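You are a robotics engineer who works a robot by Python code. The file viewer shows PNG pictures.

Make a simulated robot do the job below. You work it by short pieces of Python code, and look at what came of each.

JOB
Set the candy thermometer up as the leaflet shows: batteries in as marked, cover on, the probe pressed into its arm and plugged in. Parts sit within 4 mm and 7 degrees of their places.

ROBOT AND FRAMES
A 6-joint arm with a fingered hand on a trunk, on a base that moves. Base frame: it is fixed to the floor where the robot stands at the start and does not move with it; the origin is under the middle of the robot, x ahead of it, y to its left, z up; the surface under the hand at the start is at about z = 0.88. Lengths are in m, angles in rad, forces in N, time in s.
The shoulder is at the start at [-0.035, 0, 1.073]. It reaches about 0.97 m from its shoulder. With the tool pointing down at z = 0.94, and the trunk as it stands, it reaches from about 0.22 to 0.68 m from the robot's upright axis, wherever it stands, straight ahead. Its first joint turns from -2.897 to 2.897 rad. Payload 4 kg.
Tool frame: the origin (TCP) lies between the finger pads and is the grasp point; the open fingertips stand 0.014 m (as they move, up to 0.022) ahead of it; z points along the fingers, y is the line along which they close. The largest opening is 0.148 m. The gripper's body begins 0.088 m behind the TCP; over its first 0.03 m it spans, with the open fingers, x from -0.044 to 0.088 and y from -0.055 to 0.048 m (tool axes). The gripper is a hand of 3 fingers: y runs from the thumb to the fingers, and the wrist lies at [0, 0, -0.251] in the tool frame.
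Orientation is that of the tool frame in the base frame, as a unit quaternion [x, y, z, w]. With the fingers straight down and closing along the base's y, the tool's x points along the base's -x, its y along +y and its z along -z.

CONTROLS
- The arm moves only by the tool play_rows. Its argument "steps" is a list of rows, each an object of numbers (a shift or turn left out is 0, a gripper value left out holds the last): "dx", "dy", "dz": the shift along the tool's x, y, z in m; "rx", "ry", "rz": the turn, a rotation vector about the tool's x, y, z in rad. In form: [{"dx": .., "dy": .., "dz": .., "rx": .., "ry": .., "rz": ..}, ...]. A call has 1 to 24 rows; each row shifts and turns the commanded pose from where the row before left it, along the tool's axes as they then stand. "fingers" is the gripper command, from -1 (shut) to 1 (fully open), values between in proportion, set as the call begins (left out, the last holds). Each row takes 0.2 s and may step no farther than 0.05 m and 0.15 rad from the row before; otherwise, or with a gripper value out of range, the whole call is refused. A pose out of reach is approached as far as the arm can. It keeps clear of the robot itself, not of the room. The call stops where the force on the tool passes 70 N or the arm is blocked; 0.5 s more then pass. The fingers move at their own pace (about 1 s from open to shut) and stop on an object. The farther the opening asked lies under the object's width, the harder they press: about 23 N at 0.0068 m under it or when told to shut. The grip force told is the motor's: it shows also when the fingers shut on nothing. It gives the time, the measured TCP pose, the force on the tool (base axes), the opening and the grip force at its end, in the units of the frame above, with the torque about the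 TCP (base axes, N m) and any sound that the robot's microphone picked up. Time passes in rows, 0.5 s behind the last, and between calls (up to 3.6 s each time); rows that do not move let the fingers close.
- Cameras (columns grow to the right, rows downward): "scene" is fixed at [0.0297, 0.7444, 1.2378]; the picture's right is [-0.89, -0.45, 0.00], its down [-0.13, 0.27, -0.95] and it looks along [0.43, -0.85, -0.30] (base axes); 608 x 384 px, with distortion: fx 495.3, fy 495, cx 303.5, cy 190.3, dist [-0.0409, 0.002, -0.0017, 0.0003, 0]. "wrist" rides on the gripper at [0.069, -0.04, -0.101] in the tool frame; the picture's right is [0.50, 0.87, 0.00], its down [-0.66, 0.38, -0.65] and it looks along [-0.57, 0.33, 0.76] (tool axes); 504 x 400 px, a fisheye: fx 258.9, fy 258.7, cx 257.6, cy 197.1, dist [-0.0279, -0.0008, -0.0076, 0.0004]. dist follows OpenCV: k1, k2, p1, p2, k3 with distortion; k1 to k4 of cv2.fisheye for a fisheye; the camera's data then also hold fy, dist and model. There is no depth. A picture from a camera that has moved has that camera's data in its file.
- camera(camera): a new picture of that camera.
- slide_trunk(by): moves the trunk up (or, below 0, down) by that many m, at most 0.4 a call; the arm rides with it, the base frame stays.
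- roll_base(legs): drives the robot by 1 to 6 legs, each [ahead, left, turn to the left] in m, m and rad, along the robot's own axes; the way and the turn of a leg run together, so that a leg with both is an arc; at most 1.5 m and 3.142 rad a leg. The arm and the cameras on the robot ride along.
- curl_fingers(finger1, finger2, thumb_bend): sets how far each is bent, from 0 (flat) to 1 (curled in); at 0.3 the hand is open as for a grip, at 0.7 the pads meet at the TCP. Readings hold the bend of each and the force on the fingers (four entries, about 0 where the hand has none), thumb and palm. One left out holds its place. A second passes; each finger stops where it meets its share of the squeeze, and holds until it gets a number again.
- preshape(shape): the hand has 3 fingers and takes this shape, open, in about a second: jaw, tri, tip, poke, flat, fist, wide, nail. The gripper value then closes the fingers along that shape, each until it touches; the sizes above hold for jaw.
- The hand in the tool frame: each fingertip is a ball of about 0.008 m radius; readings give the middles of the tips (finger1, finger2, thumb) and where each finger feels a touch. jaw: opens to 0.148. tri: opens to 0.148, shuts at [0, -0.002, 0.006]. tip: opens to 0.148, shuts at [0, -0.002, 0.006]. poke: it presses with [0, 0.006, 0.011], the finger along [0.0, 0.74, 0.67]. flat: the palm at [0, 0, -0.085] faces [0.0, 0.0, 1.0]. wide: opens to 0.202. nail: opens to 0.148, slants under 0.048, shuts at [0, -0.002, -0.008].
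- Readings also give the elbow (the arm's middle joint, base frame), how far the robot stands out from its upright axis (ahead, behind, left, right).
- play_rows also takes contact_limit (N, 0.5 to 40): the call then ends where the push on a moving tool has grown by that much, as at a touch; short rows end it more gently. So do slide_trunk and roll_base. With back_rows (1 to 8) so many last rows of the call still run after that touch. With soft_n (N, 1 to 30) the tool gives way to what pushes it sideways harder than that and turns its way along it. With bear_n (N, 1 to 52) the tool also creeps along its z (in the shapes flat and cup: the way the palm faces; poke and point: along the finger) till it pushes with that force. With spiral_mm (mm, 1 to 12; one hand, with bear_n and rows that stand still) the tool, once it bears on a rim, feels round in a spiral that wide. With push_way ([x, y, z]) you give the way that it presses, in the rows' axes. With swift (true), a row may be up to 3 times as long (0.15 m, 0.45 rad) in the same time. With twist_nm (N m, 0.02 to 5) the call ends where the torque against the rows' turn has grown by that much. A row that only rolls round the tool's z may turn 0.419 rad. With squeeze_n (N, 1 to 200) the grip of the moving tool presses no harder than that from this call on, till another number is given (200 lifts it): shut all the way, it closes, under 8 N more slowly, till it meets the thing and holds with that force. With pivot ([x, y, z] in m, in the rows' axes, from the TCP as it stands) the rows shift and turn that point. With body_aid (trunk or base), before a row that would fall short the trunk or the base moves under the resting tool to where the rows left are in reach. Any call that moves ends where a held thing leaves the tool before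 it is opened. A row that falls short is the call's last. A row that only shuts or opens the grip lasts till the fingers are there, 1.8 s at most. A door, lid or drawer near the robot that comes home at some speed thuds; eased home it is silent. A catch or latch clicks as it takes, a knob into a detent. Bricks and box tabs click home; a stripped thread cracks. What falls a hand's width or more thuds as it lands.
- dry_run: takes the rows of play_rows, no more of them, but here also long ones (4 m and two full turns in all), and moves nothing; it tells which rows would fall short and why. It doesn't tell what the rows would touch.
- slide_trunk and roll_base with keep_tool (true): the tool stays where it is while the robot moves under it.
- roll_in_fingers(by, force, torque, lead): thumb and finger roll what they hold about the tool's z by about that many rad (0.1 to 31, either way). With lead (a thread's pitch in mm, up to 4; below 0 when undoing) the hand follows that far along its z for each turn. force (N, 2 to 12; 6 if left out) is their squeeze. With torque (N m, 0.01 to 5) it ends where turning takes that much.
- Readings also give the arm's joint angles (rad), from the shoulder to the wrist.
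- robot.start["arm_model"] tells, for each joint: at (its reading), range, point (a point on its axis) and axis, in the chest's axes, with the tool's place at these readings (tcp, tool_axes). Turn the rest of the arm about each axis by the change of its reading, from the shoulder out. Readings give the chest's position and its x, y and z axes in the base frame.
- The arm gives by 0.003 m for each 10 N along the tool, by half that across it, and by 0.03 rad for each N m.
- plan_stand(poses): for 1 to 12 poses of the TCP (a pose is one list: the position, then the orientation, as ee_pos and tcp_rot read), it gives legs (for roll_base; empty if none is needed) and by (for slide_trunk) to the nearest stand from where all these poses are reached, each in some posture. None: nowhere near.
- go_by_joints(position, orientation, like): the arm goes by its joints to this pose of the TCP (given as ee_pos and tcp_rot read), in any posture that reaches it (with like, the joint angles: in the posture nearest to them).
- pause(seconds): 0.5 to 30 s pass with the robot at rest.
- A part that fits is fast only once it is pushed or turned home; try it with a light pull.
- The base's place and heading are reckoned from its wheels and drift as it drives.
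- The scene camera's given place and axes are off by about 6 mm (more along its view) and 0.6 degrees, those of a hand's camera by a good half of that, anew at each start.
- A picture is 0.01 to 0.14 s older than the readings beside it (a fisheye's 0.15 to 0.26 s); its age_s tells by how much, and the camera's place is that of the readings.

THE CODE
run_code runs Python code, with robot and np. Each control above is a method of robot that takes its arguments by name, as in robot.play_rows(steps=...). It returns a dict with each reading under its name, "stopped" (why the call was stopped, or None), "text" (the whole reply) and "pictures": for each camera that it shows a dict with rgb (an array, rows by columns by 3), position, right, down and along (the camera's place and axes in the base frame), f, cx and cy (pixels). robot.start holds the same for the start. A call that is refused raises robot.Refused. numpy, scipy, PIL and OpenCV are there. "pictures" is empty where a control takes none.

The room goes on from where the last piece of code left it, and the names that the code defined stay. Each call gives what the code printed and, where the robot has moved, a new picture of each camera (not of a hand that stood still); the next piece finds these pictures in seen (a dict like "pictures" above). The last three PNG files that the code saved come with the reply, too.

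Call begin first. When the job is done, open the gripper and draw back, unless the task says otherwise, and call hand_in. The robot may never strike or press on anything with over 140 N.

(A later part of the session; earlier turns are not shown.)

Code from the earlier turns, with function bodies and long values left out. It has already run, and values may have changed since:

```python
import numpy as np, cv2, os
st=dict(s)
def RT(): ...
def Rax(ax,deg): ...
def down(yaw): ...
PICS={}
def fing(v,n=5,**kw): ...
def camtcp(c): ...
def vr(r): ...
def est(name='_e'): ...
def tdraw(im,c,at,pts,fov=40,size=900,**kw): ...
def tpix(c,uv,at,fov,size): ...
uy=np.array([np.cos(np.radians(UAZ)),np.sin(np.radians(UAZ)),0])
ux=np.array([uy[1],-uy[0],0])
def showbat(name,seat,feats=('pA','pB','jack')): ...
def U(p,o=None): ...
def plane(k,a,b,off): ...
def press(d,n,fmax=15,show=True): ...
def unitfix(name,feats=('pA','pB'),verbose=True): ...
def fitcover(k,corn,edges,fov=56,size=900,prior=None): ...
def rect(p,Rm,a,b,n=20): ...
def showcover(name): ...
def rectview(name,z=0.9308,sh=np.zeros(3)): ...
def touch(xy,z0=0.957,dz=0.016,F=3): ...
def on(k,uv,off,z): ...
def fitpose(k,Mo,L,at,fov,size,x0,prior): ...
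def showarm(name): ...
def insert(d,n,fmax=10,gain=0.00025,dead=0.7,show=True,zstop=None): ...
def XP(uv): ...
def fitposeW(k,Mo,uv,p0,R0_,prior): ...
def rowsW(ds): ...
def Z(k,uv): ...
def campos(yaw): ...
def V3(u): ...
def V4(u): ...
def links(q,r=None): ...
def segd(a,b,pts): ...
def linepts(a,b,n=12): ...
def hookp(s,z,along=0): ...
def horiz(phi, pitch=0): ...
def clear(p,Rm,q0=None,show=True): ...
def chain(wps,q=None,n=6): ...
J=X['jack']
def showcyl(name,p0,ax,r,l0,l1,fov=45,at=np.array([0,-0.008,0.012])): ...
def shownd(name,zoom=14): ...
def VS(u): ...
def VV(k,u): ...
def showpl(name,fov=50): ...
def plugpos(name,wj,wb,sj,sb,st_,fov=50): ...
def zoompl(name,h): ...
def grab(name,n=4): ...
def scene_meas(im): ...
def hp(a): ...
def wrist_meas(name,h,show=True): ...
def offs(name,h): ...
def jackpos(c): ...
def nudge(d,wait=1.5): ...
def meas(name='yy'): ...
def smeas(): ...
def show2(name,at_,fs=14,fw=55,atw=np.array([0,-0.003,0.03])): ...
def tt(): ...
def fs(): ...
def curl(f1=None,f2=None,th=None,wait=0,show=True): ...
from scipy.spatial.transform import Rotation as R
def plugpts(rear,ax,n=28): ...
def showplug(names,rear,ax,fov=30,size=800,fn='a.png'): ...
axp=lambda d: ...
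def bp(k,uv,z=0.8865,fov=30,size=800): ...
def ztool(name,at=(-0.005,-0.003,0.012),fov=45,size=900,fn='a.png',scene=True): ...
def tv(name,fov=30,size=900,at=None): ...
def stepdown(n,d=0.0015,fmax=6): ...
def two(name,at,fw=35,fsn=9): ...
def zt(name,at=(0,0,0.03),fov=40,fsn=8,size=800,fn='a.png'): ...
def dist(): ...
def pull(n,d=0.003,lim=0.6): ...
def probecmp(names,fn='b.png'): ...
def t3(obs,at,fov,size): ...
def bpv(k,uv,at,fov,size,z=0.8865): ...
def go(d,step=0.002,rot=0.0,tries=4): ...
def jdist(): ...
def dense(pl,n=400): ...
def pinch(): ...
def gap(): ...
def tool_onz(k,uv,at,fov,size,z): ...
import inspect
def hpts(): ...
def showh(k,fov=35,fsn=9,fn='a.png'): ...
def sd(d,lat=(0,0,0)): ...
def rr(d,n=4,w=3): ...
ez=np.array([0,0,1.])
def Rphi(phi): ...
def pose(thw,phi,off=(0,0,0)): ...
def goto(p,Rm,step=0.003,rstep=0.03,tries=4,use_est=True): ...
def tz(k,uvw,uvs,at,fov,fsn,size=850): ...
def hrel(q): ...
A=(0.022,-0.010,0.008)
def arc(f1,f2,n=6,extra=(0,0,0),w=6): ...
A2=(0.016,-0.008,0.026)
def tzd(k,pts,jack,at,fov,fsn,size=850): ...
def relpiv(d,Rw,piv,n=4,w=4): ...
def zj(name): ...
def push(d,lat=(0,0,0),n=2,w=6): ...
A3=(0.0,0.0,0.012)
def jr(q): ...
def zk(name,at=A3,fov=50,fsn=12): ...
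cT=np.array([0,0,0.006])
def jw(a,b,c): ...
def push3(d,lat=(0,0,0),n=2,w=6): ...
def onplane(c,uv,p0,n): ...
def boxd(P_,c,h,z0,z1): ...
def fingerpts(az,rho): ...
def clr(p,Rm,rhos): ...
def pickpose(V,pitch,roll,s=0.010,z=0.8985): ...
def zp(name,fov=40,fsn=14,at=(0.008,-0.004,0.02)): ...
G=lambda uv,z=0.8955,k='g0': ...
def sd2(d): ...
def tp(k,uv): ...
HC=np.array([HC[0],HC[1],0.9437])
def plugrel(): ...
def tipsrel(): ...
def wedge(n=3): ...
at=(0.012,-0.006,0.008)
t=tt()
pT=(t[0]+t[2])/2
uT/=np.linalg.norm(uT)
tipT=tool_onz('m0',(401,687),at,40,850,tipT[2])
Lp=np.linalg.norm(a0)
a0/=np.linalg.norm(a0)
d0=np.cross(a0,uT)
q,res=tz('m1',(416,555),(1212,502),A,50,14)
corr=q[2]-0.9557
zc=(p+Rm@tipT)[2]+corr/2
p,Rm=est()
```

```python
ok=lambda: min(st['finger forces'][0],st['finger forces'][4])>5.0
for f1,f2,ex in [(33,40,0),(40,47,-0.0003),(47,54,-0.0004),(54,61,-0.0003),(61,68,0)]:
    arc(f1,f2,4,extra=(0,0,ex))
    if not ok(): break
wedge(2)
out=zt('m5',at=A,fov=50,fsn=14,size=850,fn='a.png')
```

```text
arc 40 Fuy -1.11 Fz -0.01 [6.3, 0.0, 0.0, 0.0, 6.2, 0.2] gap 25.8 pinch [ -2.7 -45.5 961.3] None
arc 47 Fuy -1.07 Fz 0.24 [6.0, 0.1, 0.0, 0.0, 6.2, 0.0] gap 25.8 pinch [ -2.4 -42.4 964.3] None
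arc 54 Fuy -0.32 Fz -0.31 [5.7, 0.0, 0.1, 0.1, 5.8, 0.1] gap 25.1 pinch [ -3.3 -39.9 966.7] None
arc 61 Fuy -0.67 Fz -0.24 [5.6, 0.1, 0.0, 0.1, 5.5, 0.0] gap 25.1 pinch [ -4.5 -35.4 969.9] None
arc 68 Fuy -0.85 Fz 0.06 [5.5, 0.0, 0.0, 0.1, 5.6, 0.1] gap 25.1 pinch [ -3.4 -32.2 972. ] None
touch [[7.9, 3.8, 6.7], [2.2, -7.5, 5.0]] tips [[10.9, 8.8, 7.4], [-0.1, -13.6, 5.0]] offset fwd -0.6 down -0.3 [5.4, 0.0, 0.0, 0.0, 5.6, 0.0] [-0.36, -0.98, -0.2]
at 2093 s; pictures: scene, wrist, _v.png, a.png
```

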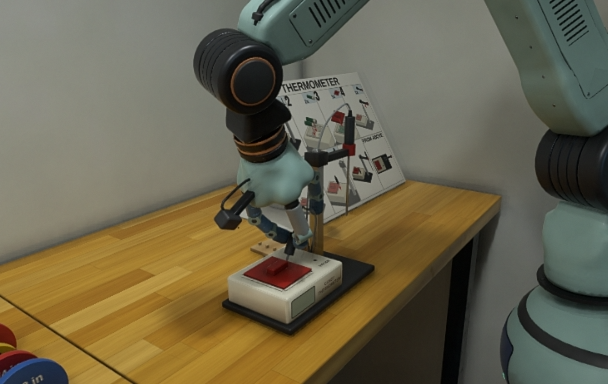

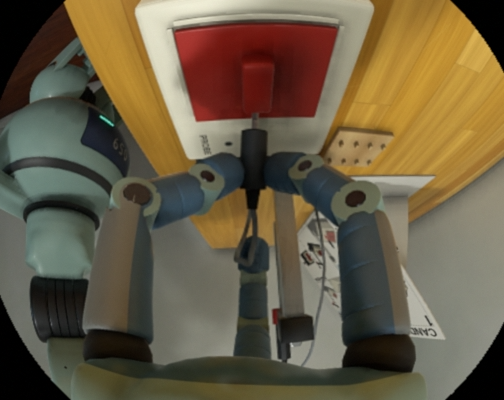

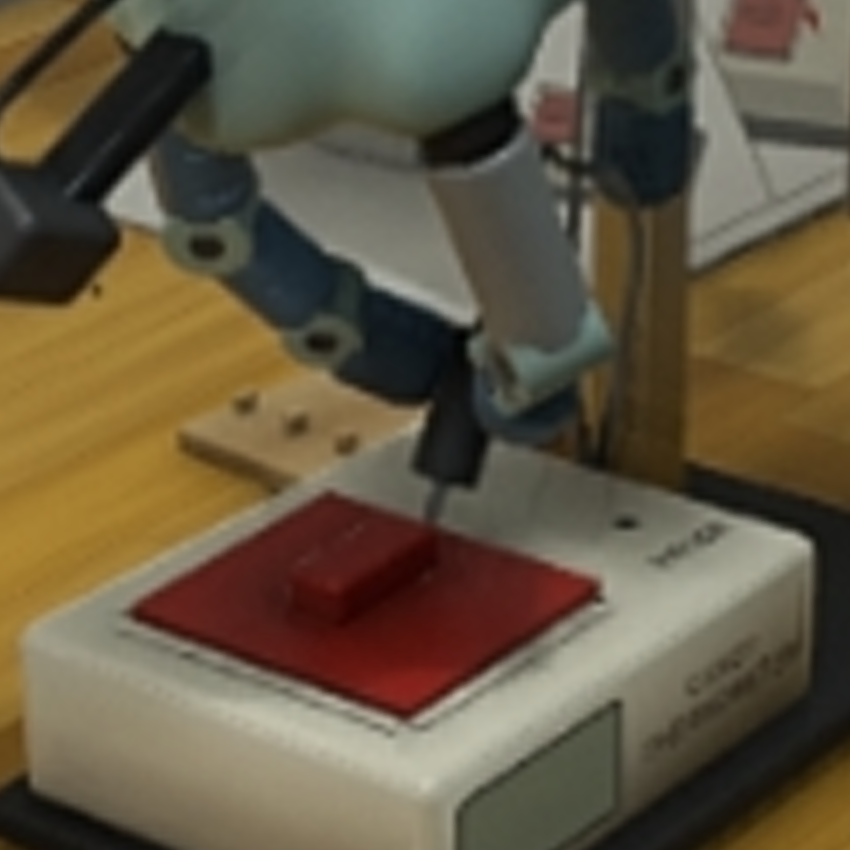

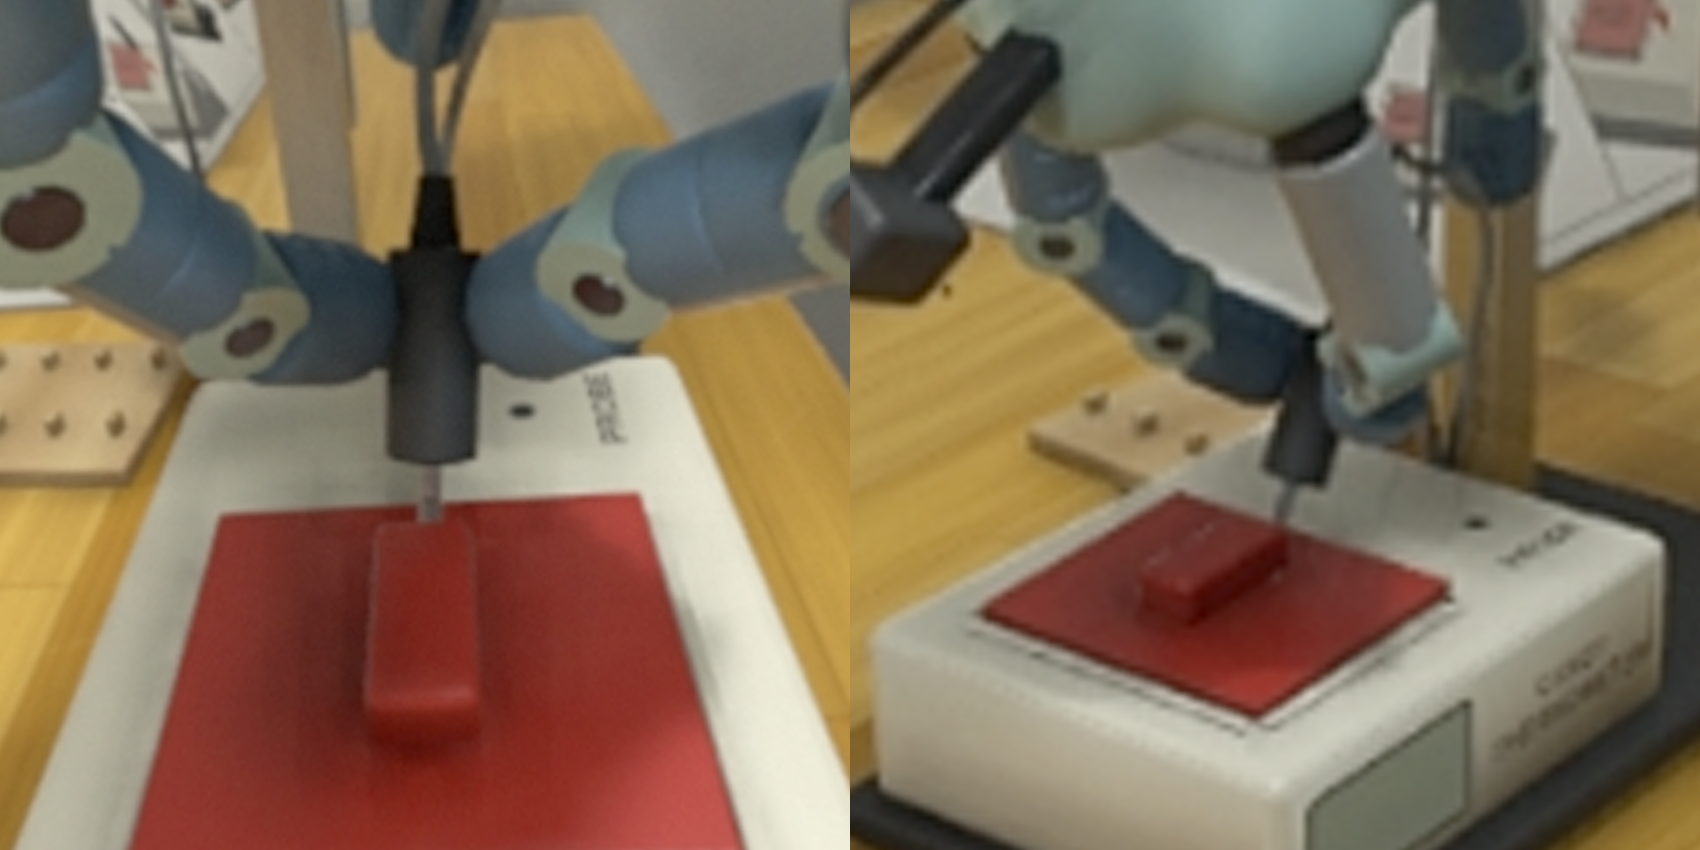

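```python
ok=lambda: min(st['finger forces'][0],st['finger forces'][4])>4.3
for f1,f2,ex in [(65,72,-0.001),(72,79,-0.0007),(79,85,0),(85,89,0)]:
    arc(f1,f2,4,extra=(0,0,ex))
    if not ok(): break
wedge(2)
out=zt('m6',at=(0.012,-0.005,0.018),fov=40,fsn=10,size=850,fn='a.png')
```

```text
arc 72 Fuy -0.43 Fz 0.11 [5.6, 0.1, 0.0, 0.0, 5.6, 0.0] gap 25.1 pinch [ -3.7 -28.3 972.4] None
arc 79 Fuy -0.24 Fz 0.14 [5.3, 0.1, 0.0, 0.1, 5.3, 0.0] gap 26.5 pinch [ -2.8 -23.3 973.2] None
arc 85 Fuy -0.59 Fz -0.47 [4.9, 0.0, 0.1, 0.0, 4.8, 0.1] gap 24.2 pinch [ -3.4 -18.7 974. ] None
arc 89 Fuy 0.08 Fz -0.29 [4.8, 0.0, 0.1, 0.0, 4.5, 0.0] gap 24.2 pinch [ -3.7 -15.9 974.7] None
touch [[6.8, 3.8, 6.5], [1.2, -7.2, 6.4]] tips [[10.5, 8.1, 5.6], [-0.1, -13.6, 5.0]] offset fwd -1.5 down 1.3 [4.9, 0.0, 0.0, 0.1, 4.6, 0.0] [-0.03, -0.13, -0.29]
at 2103 s; pictures: scene, wrist, _v.png, a.png
```

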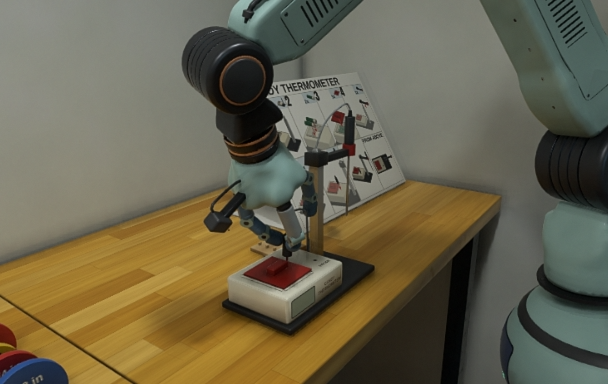

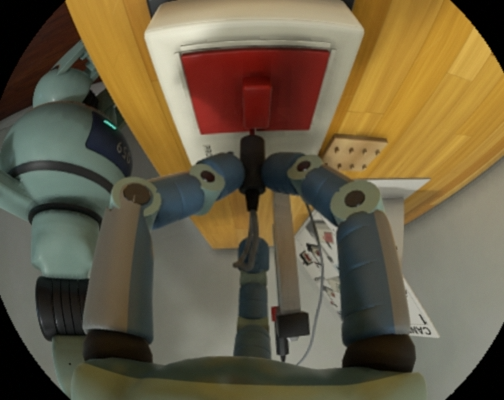

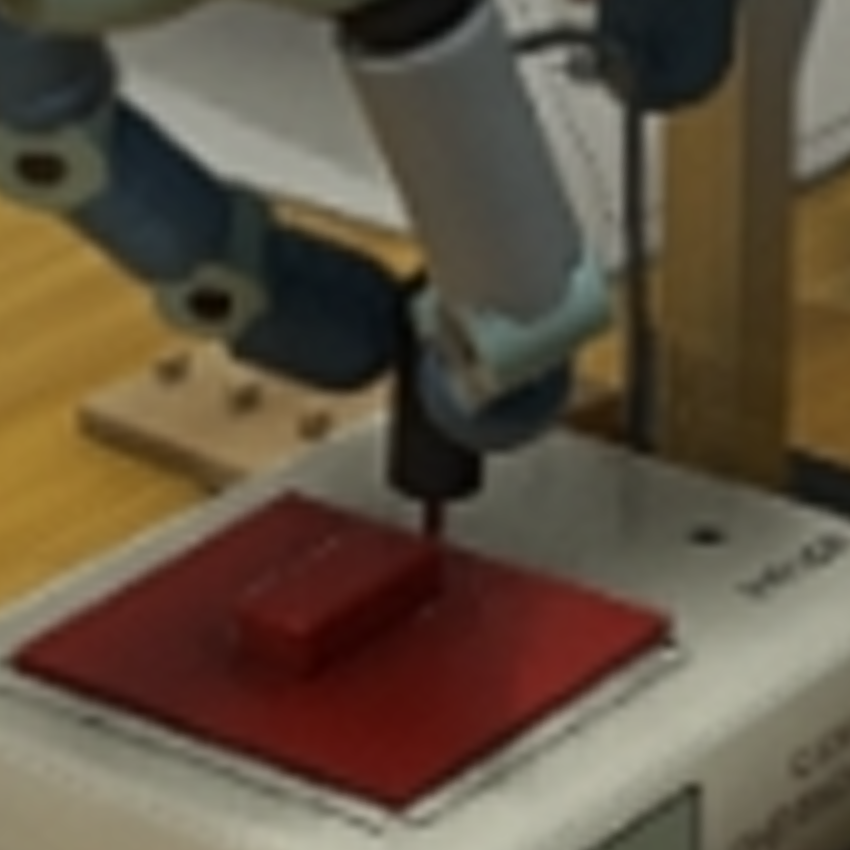

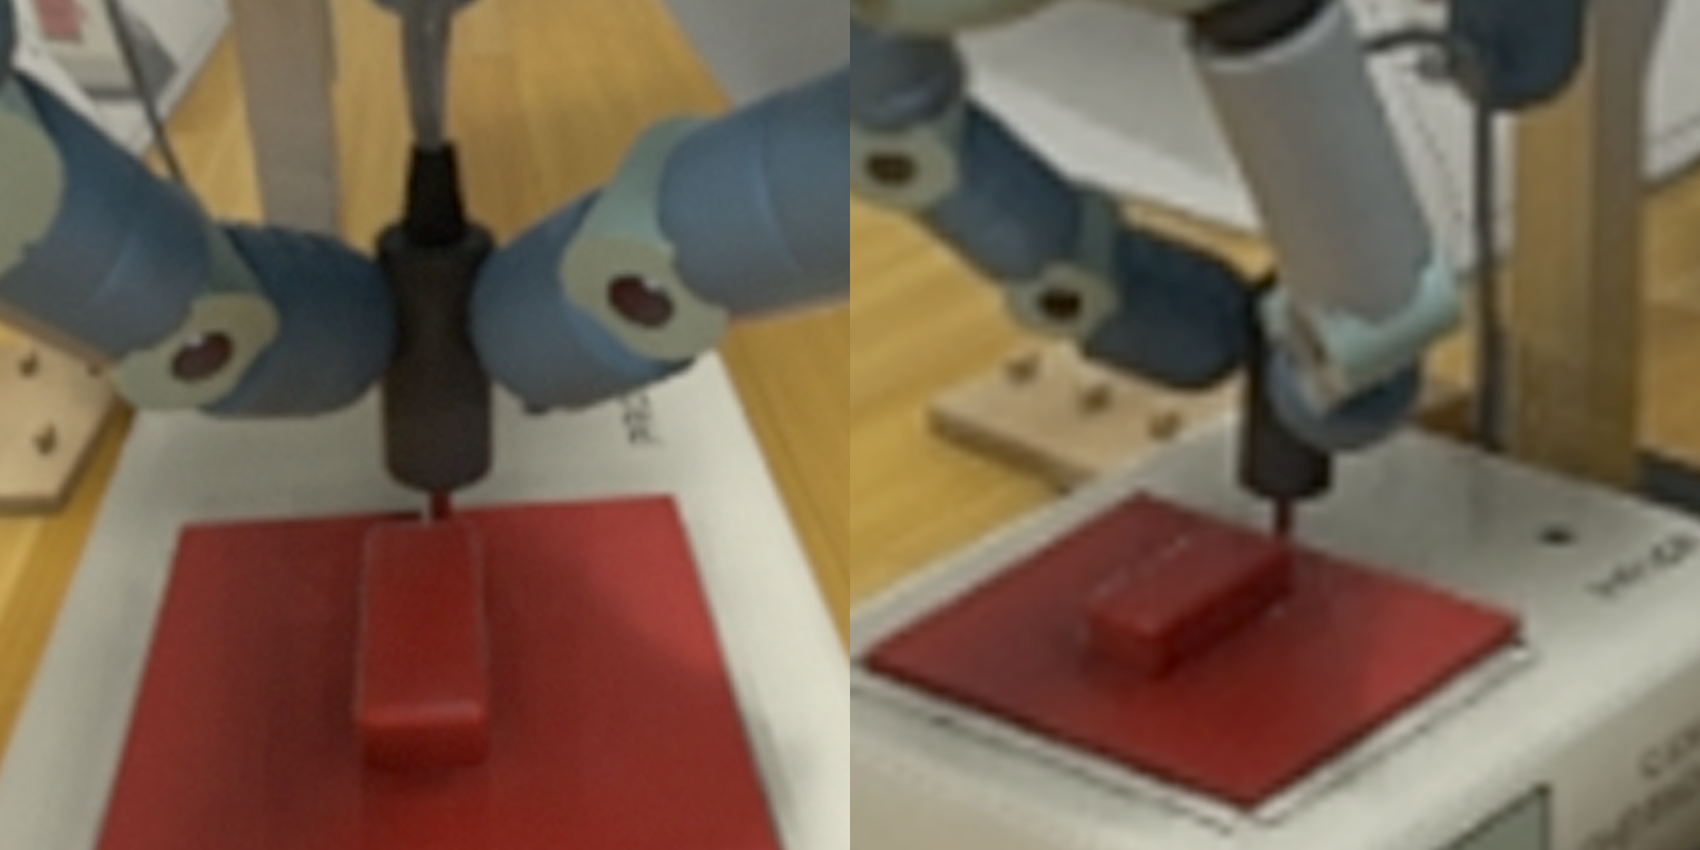

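```python
rr(-uy*0.004+ez*0.001,n=4,w=1)
Rins=RT().copy()
pw=np.array([J[0],J[1],J[2]+0.008+0.035])+uy*0.002-ux*0.003
goto(pw-Rins@pinch(),Rins,step=0.002)
wedge(2); zj('j0')
```

```text
est [0.3039 0.1602 0.9794] err [-0.7 -0.6 -1.8] rot [-0.  -0.1  0. ] F [0.16, 0.07, -0.06] gap 24.2 [5.0, 0.0, 0.1, 0.0, 4.9, 0.1]
touch [[7.4, 3.6, 7.4], [1.2, -6.5, 5.6]] tips [[10.5, 8.1, 5.6], [-0.1, -13.6, 5.0]] offset fwd -1.3 down 1.3 [5.0, 0.0, 0.0, 0.0, 4.9, 0.1] [-0.05, 0.09, 0.19]
at 2111 s; pictures: scene, wrist, _v.png, a.png
```

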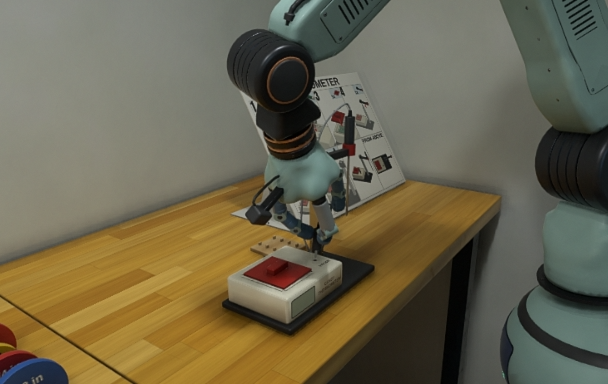

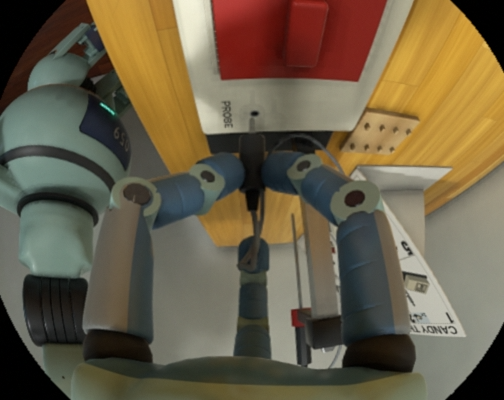

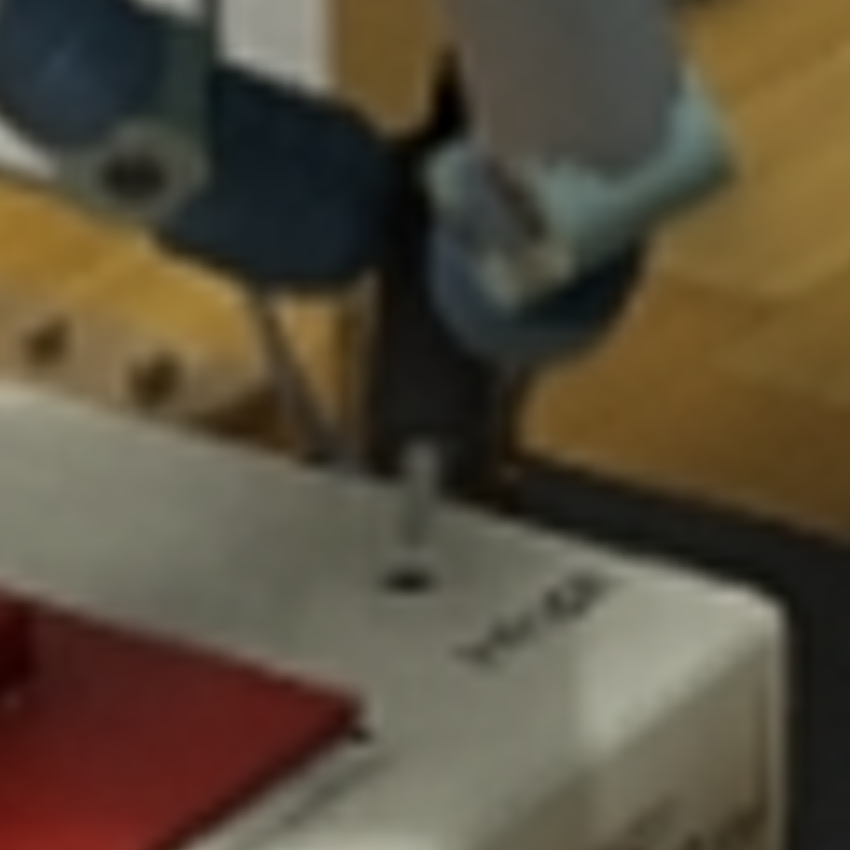

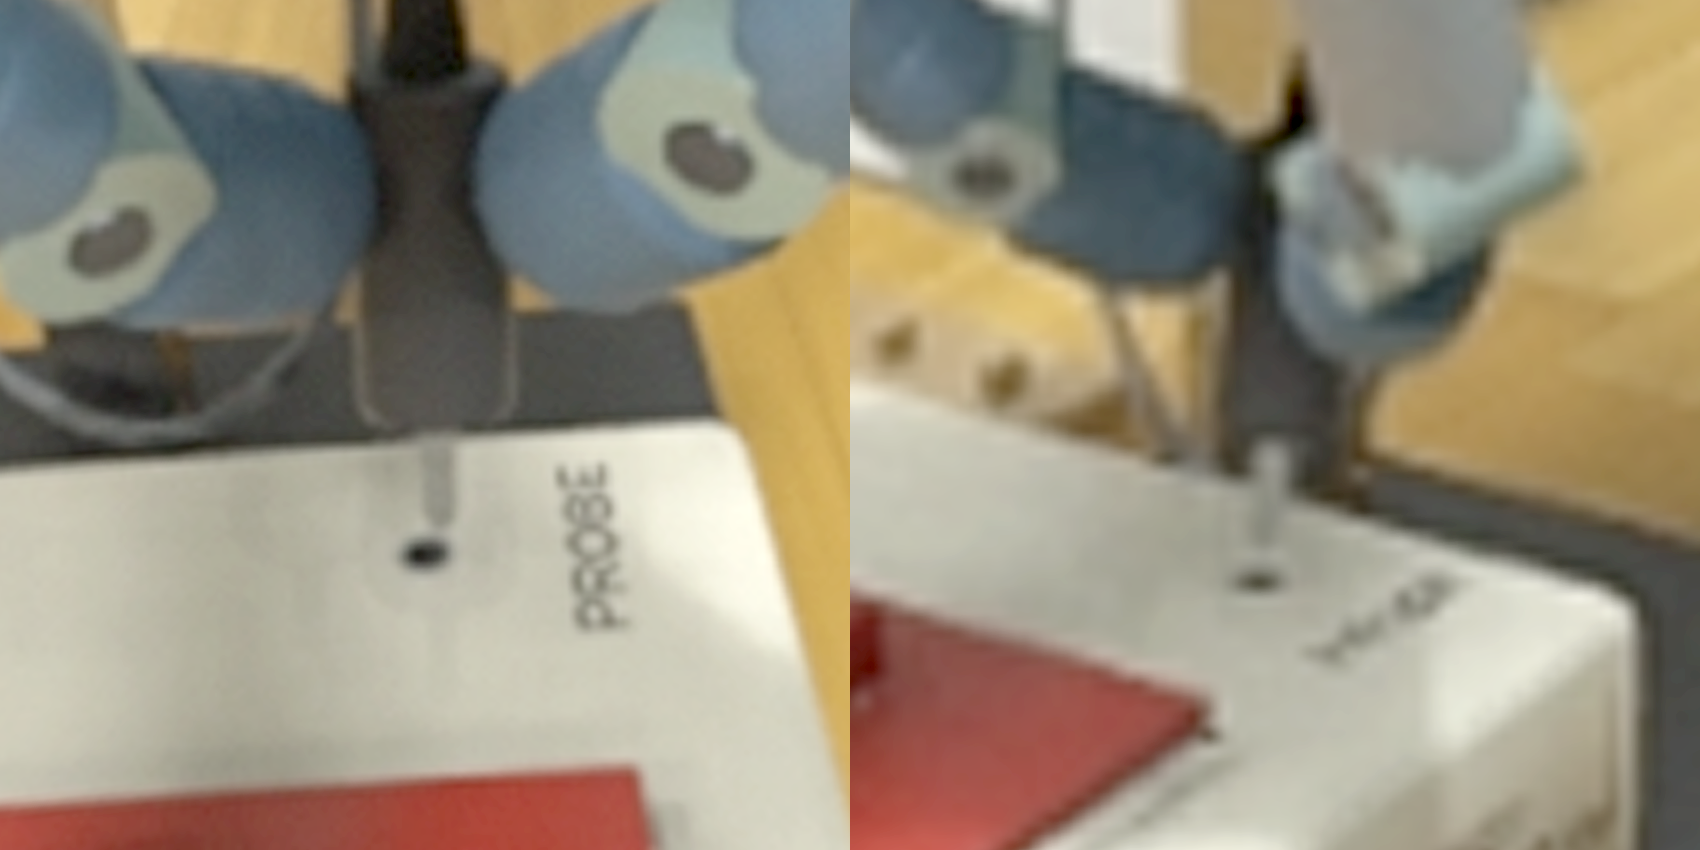

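```python
Q=tzd('j0',[((441,527),(1266,547)),((437,395),(1274,415)),((427,72),(1303,135))],((424,554),(1258,581)),A2,30,7)
p,Rm=est(); print('pinch',jr(p+Rm@pinch()))
```

```text
jack px offsets [1.41 0.76] [3.46 0.72]
ux -2.0 uy 1.6 z 4.8 [[-0.1, 0.3], [-0.1, 0.1]]
ux -2.6 uy 1.0 z 19.6 [[-0.1, 0.3], [-0.1, 0.1]]
ux -3.9 uy -2.4 z 49.0 [[0.1, 1.0], [-0.1, 0.3]]
pinch [-3.6  1.3 41.2]
at 2111 s; pictures: none, as the robot has not moved
```

```python
p,Rm=est(); pinTip=Rm.T@(Q[0]-p)
relpiv(ux*0.0018-uy*0.0013-ez*0.002,Rax(ux,-4)@Rax(uy,2.5),pinTip,n=8)
zj('j1'); print(st['finger forces'])
```

```text
[5.0, 0.0, 0.1, 0.0, 4.8, 0.0]
at 2114 s; pictures: scene, wrist, _v.png, a.png
```

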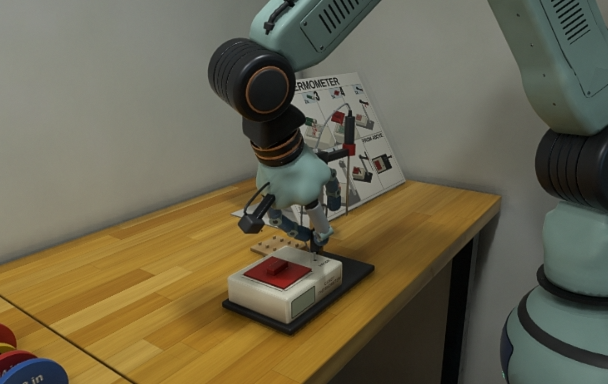

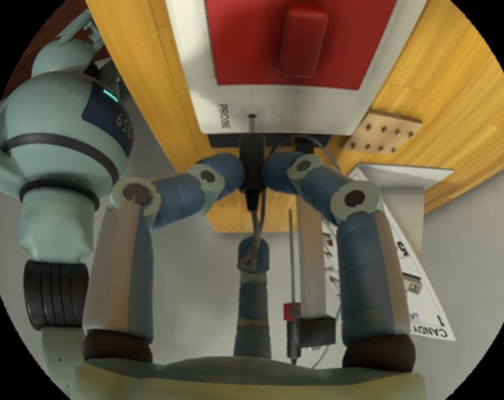

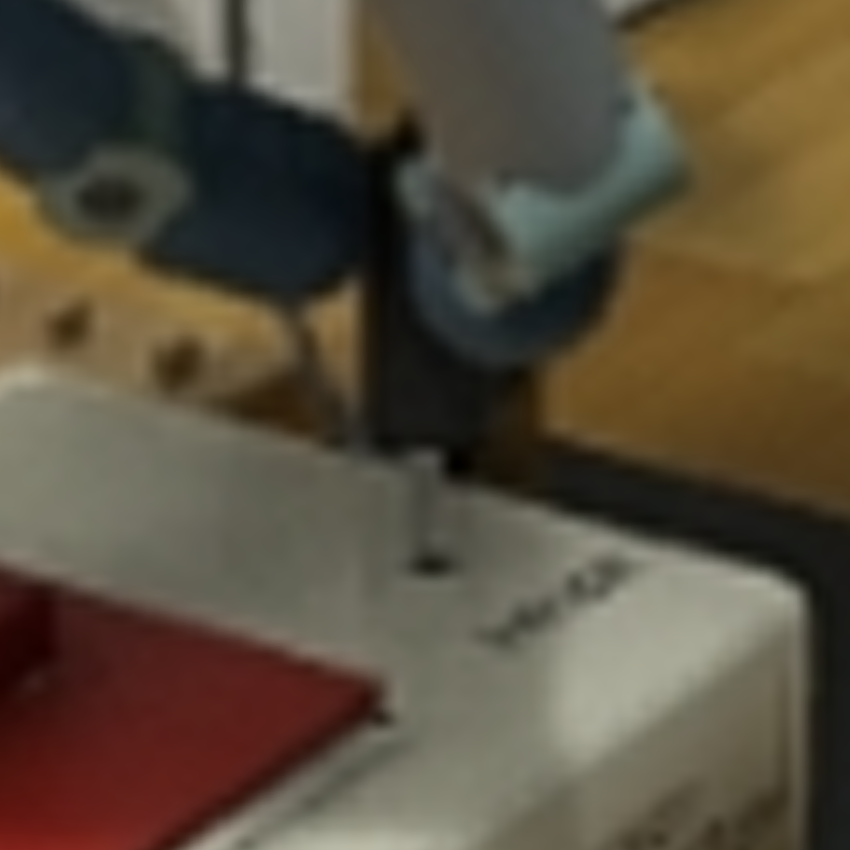

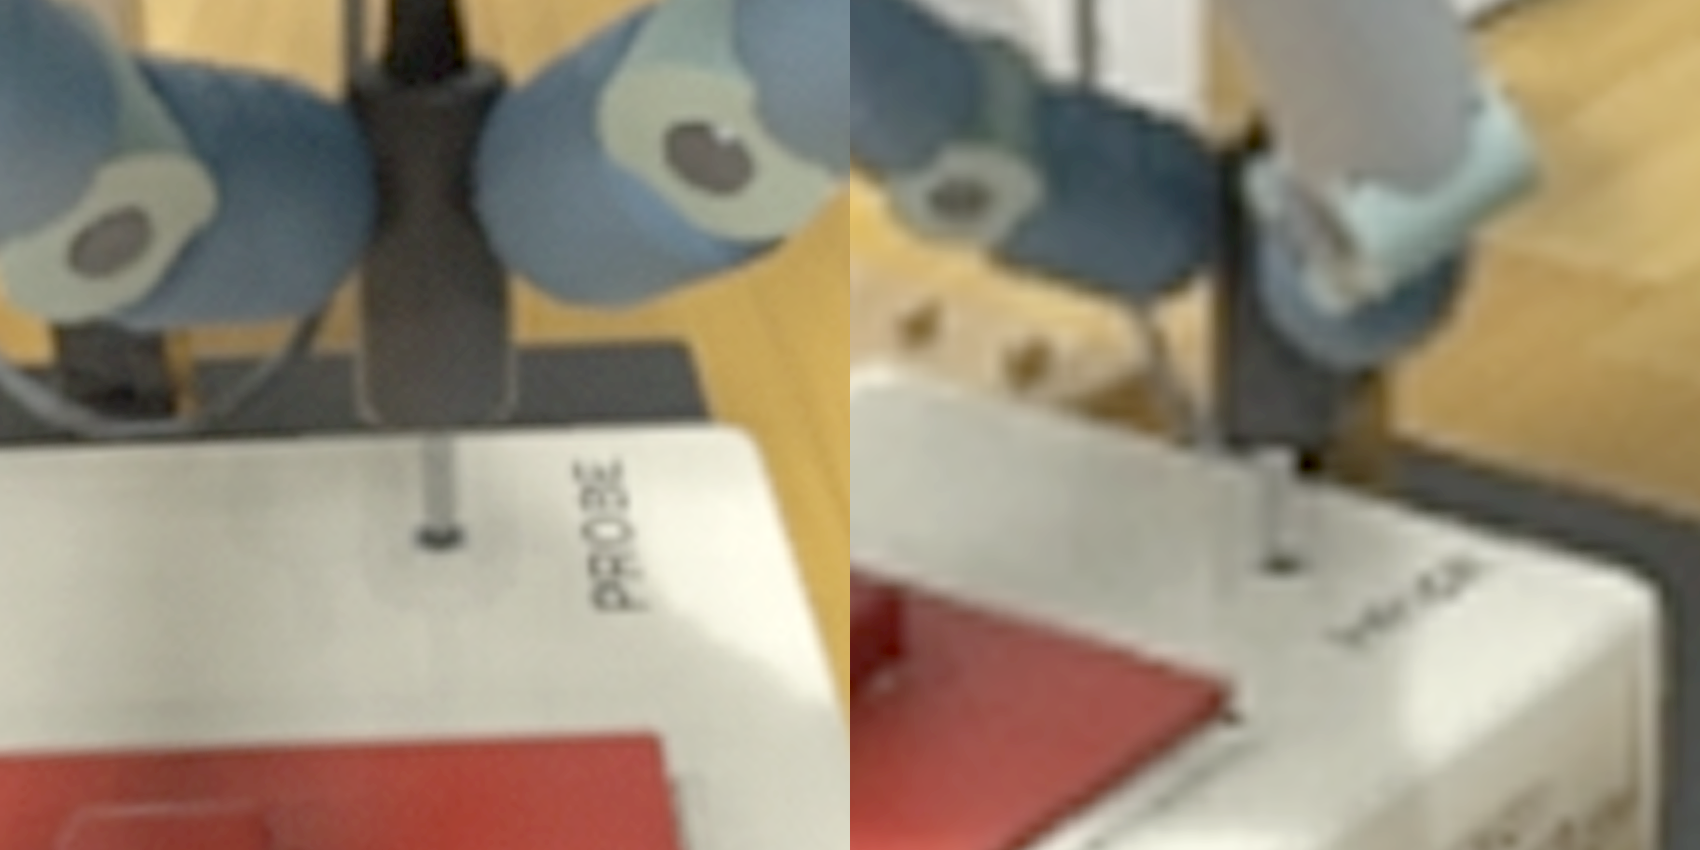

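```python
F=push(0.001,-uy*0.0005,w=8)
for i in range(5):
    F=push(0.0009,w=8)
    if F[2]>0.6 or not ok(): break
zj('j2'); wedge(2)
```

```text
pinch ux -0.8 uy 2.6 z 38.9 F ux -0.0 uy 0.0 z -0.2 5.0 4.9 gap 24.2 None []
pinch ux -0.7 uy 2.7 z 37.4 F ux 0.1 uy -0.1 z 0.0 5.1 4.8 gap 24.2 None []
pinch ux -0.7 uy 3.1 z 36.7 F ux -0.1 uy 0.0 z -0.1 5.0 4.8 gap 24.2 None []
pinch ux -0.7 uy 3.1 z 36.7 F ux -0.0 uy 0.2 z -0.1 5.0 4.8 gap 24.2 None []
pinch ux -0.7 uy 2.9 z 35.3 F ux -0.1 uy -0.1 z -0.2 5.0 4.9 gap 24.2 None []
pinch ux -0.4 uy 2.7 z 33.9 F ux 0.2 uy -0.1 z 0.1 5.0 4.6 gap 24.2 None []
touch [[6.8, 4.0, 7.2], [1.5, -7.2, 6.0]] tips [[10.5, 8.1, 5.6], [-0.1, -13.6, 5.0]] offset fwd -1.3 down 1.3 [4.9, 0.0, 0.1, 0.0, 4.8, 0.0] [-0.13, -0.32, 0.01]
at 2128 s; pictures: scene, wrist, _v.png, a.png
```

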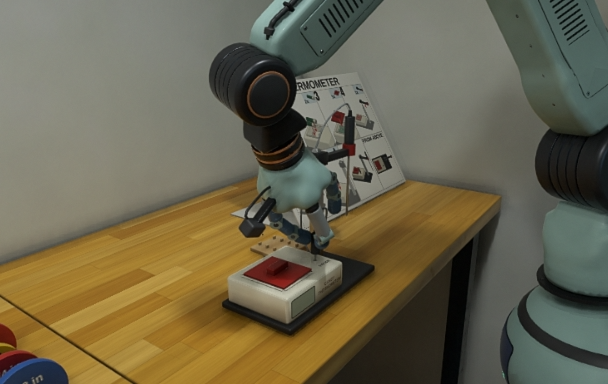

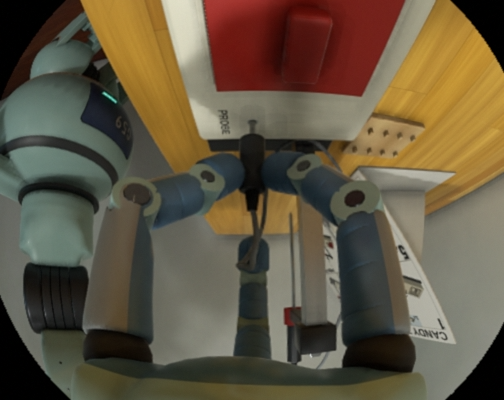

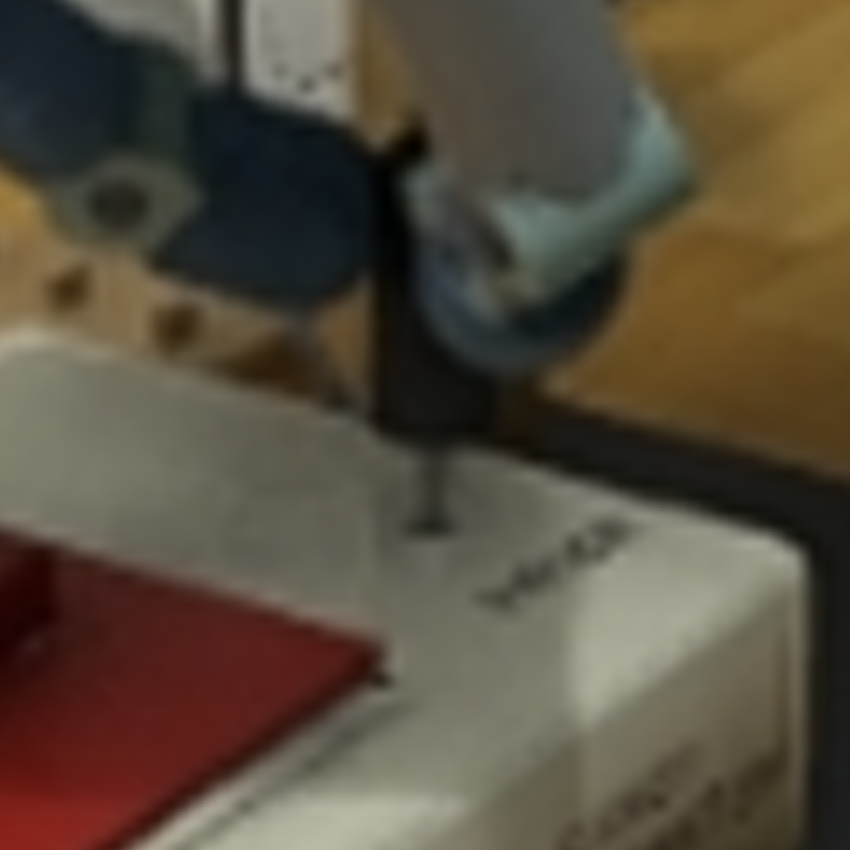

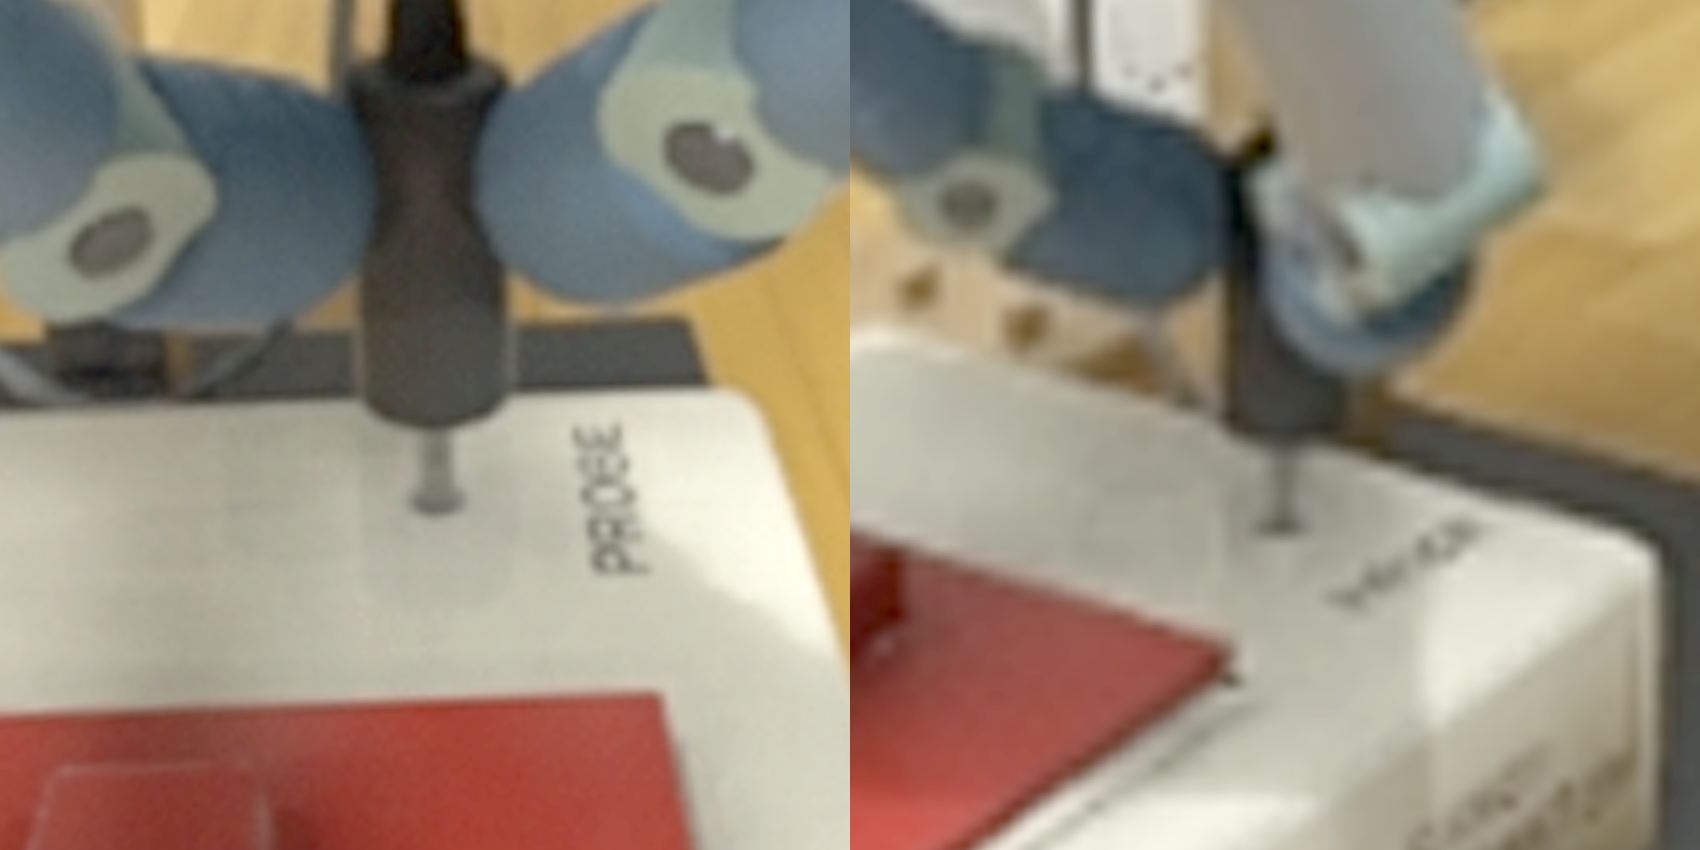

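```python
F=push(0.0004,w=8)
curl(f1=0.64,th=0.64,wait=0.8)
zk('k2')
```

```text
pinch ux 0.4 uy 3.5 z 33.9 F ux -0.3 uy -0.2 z 0.8 5.1 5.1 gap 23.4 None []
bend [0.64, 0.46, 0.63] ff [0.1, 0.1, 0.1, 0.0, 0.0, 0.0] tips [[15.6, 10.0, 5.4], [-45.5, 26.4, 5.8], [-0.8, -18.9, 4.7]] rho [18.5 52.6 18.9]
tips [[15.9, 5.7, 32.1], [0.3, -47.5, 62.5], [-17.3, 5.5, 32.0]] centre [-0.5 -2.3 35.6] F [-0.18, 0.07, 0.05]
at 2132 s; pictures: scene, wrist, _v.png, a.png
```

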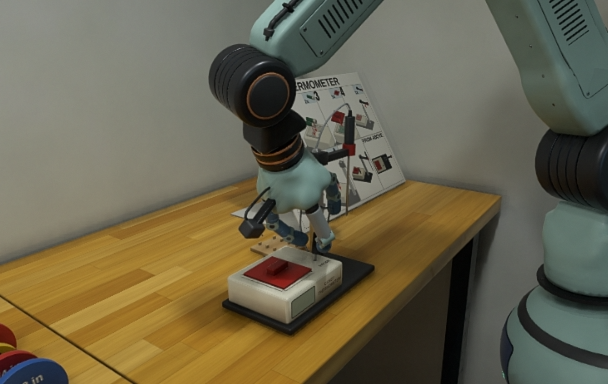

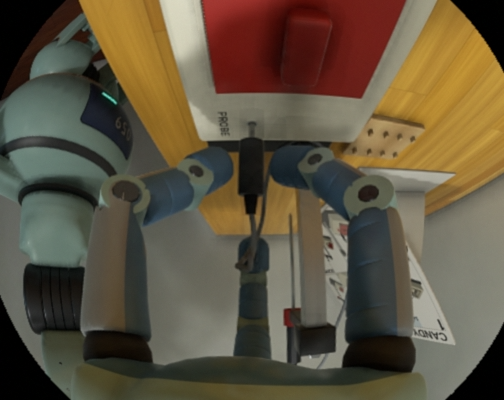

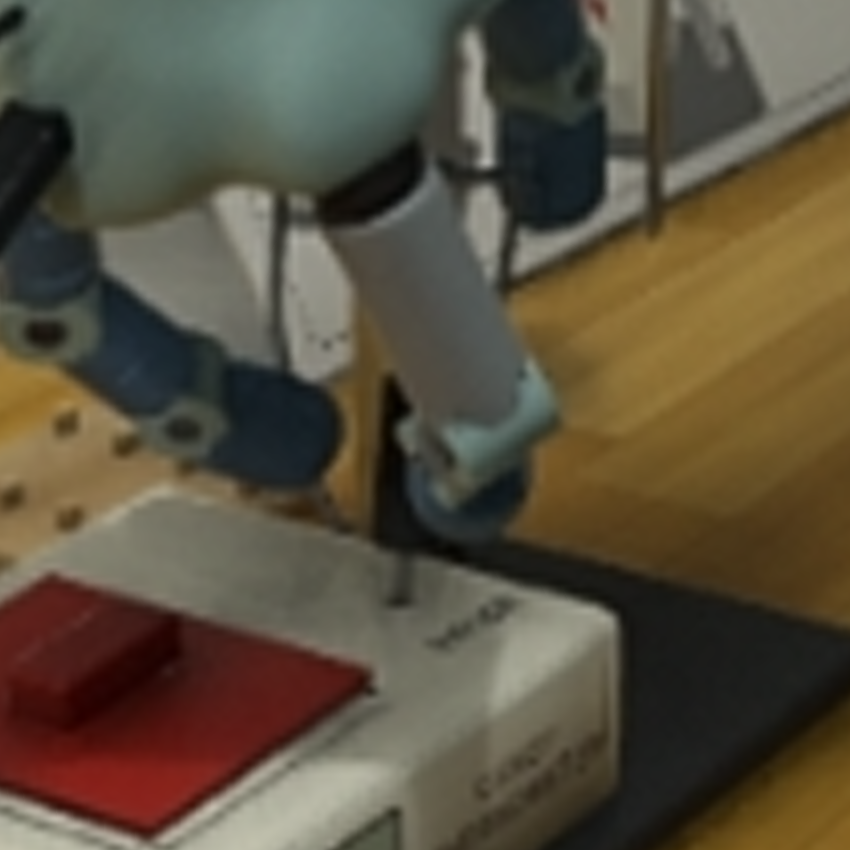

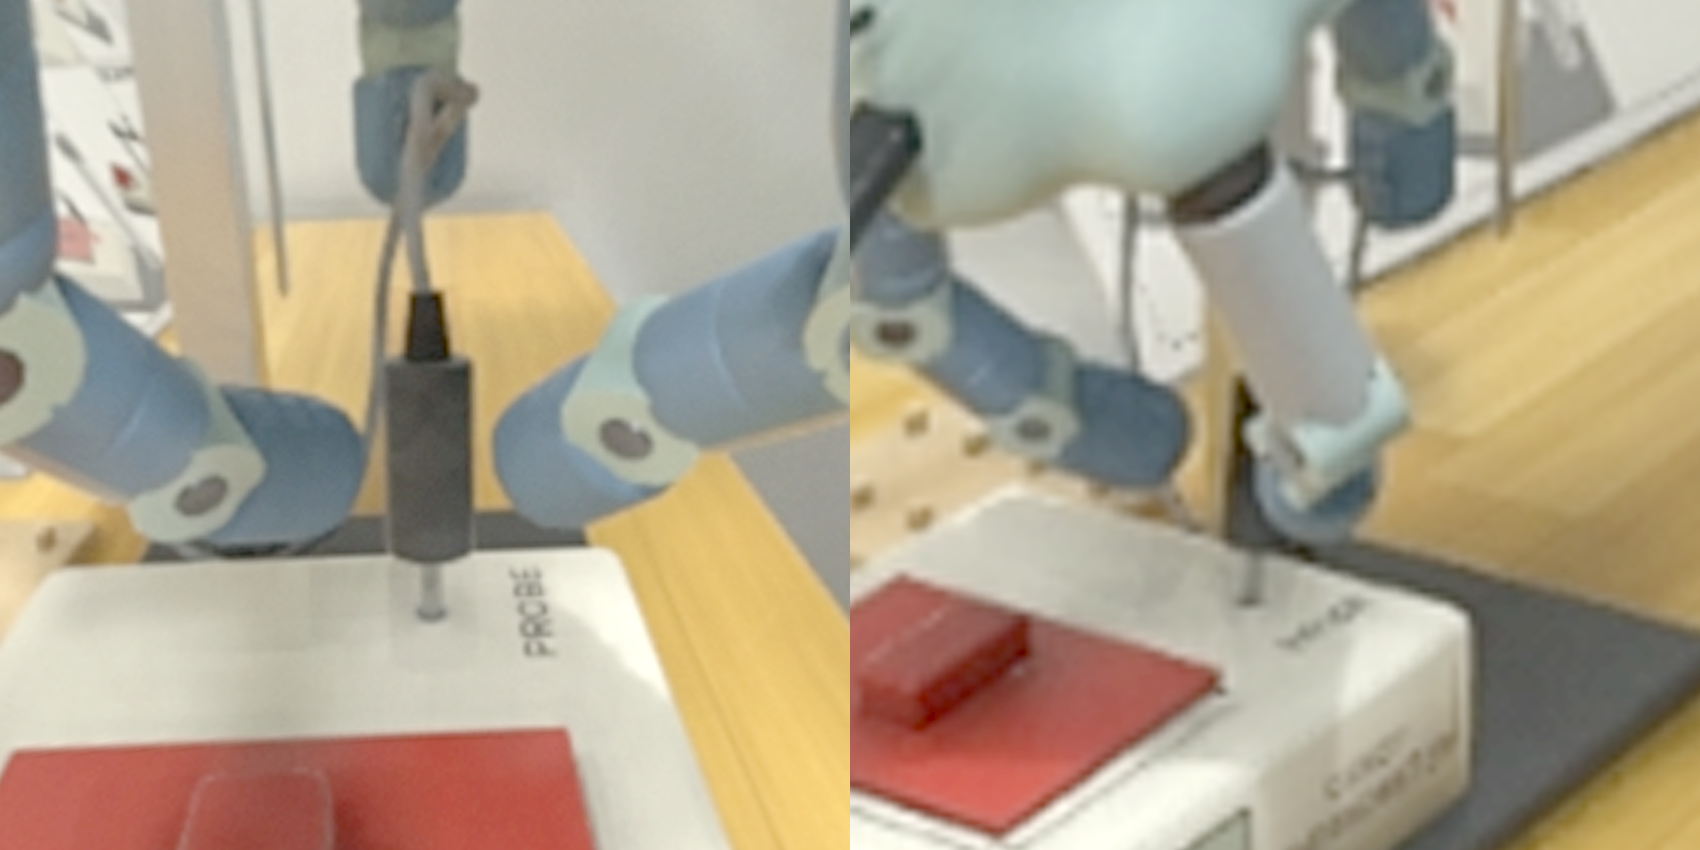

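```python
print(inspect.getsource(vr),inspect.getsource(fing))
Q=tzd('k2',[((429,362),(1265,402))],((431,614),(1249,601)),A3,50,12)
Rv=Rax(ux,-3)@down(-156)
rv=R.from_matrix(Rv@RT().T).as_rotvec(); Rmid=R.from_rotvec(rv/2).as_matrix()@RT()
W=[(jw(0,-4,42)-Rmid@cT,Rmid),(jw(0,-6,50)-Rv@cT,Rv),(jw(0,0,36)-Rv@cT,Rv)]
chain(W)
for p_,R_ in W: print(clr(p_,R_,(30,52,30)),clr(p_,R_,(82,82,82)))
```

```text
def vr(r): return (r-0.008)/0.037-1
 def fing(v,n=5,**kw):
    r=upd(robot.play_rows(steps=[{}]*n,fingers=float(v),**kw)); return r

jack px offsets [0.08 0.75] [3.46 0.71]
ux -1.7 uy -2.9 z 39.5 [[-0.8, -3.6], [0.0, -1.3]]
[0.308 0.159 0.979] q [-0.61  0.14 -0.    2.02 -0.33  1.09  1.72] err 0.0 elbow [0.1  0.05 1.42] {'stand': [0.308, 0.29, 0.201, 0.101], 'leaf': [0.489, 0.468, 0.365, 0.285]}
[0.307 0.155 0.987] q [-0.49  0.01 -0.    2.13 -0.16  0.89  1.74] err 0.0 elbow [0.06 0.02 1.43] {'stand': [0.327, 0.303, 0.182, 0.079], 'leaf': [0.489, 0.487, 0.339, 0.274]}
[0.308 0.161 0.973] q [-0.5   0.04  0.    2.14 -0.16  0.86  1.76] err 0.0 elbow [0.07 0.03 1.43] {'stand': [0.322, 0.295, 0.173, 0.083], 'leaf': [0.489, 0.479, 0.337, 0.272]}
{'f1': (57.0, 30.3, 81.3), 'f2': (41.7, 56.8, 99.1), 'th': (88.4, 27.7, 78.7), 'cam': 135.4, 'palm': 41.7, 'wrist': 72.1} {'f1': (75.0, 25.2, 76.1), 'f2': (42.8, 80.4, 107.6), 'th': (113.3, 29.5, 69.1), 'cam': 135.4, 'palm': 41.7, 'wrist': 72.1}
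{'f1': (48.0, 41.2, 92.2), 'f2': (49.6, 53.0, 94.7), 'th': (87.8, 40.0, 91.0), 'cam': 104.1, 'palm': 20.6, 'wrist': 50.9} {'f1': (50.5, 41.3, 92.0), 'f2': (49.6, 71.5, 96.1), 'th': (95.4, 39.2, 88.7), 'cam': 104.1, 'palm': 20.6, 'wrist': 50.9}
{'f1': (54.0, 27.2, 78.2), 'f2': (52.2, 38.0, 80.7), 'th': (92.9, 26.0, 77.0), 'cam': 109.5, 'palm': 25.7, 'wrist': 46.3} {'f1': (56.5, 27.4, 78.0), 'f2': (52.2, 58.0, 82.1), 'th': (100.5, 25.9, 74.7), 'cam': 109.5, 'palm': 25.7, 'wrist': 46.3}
at 2132 s; pictures: none, as the robot has not moved
```

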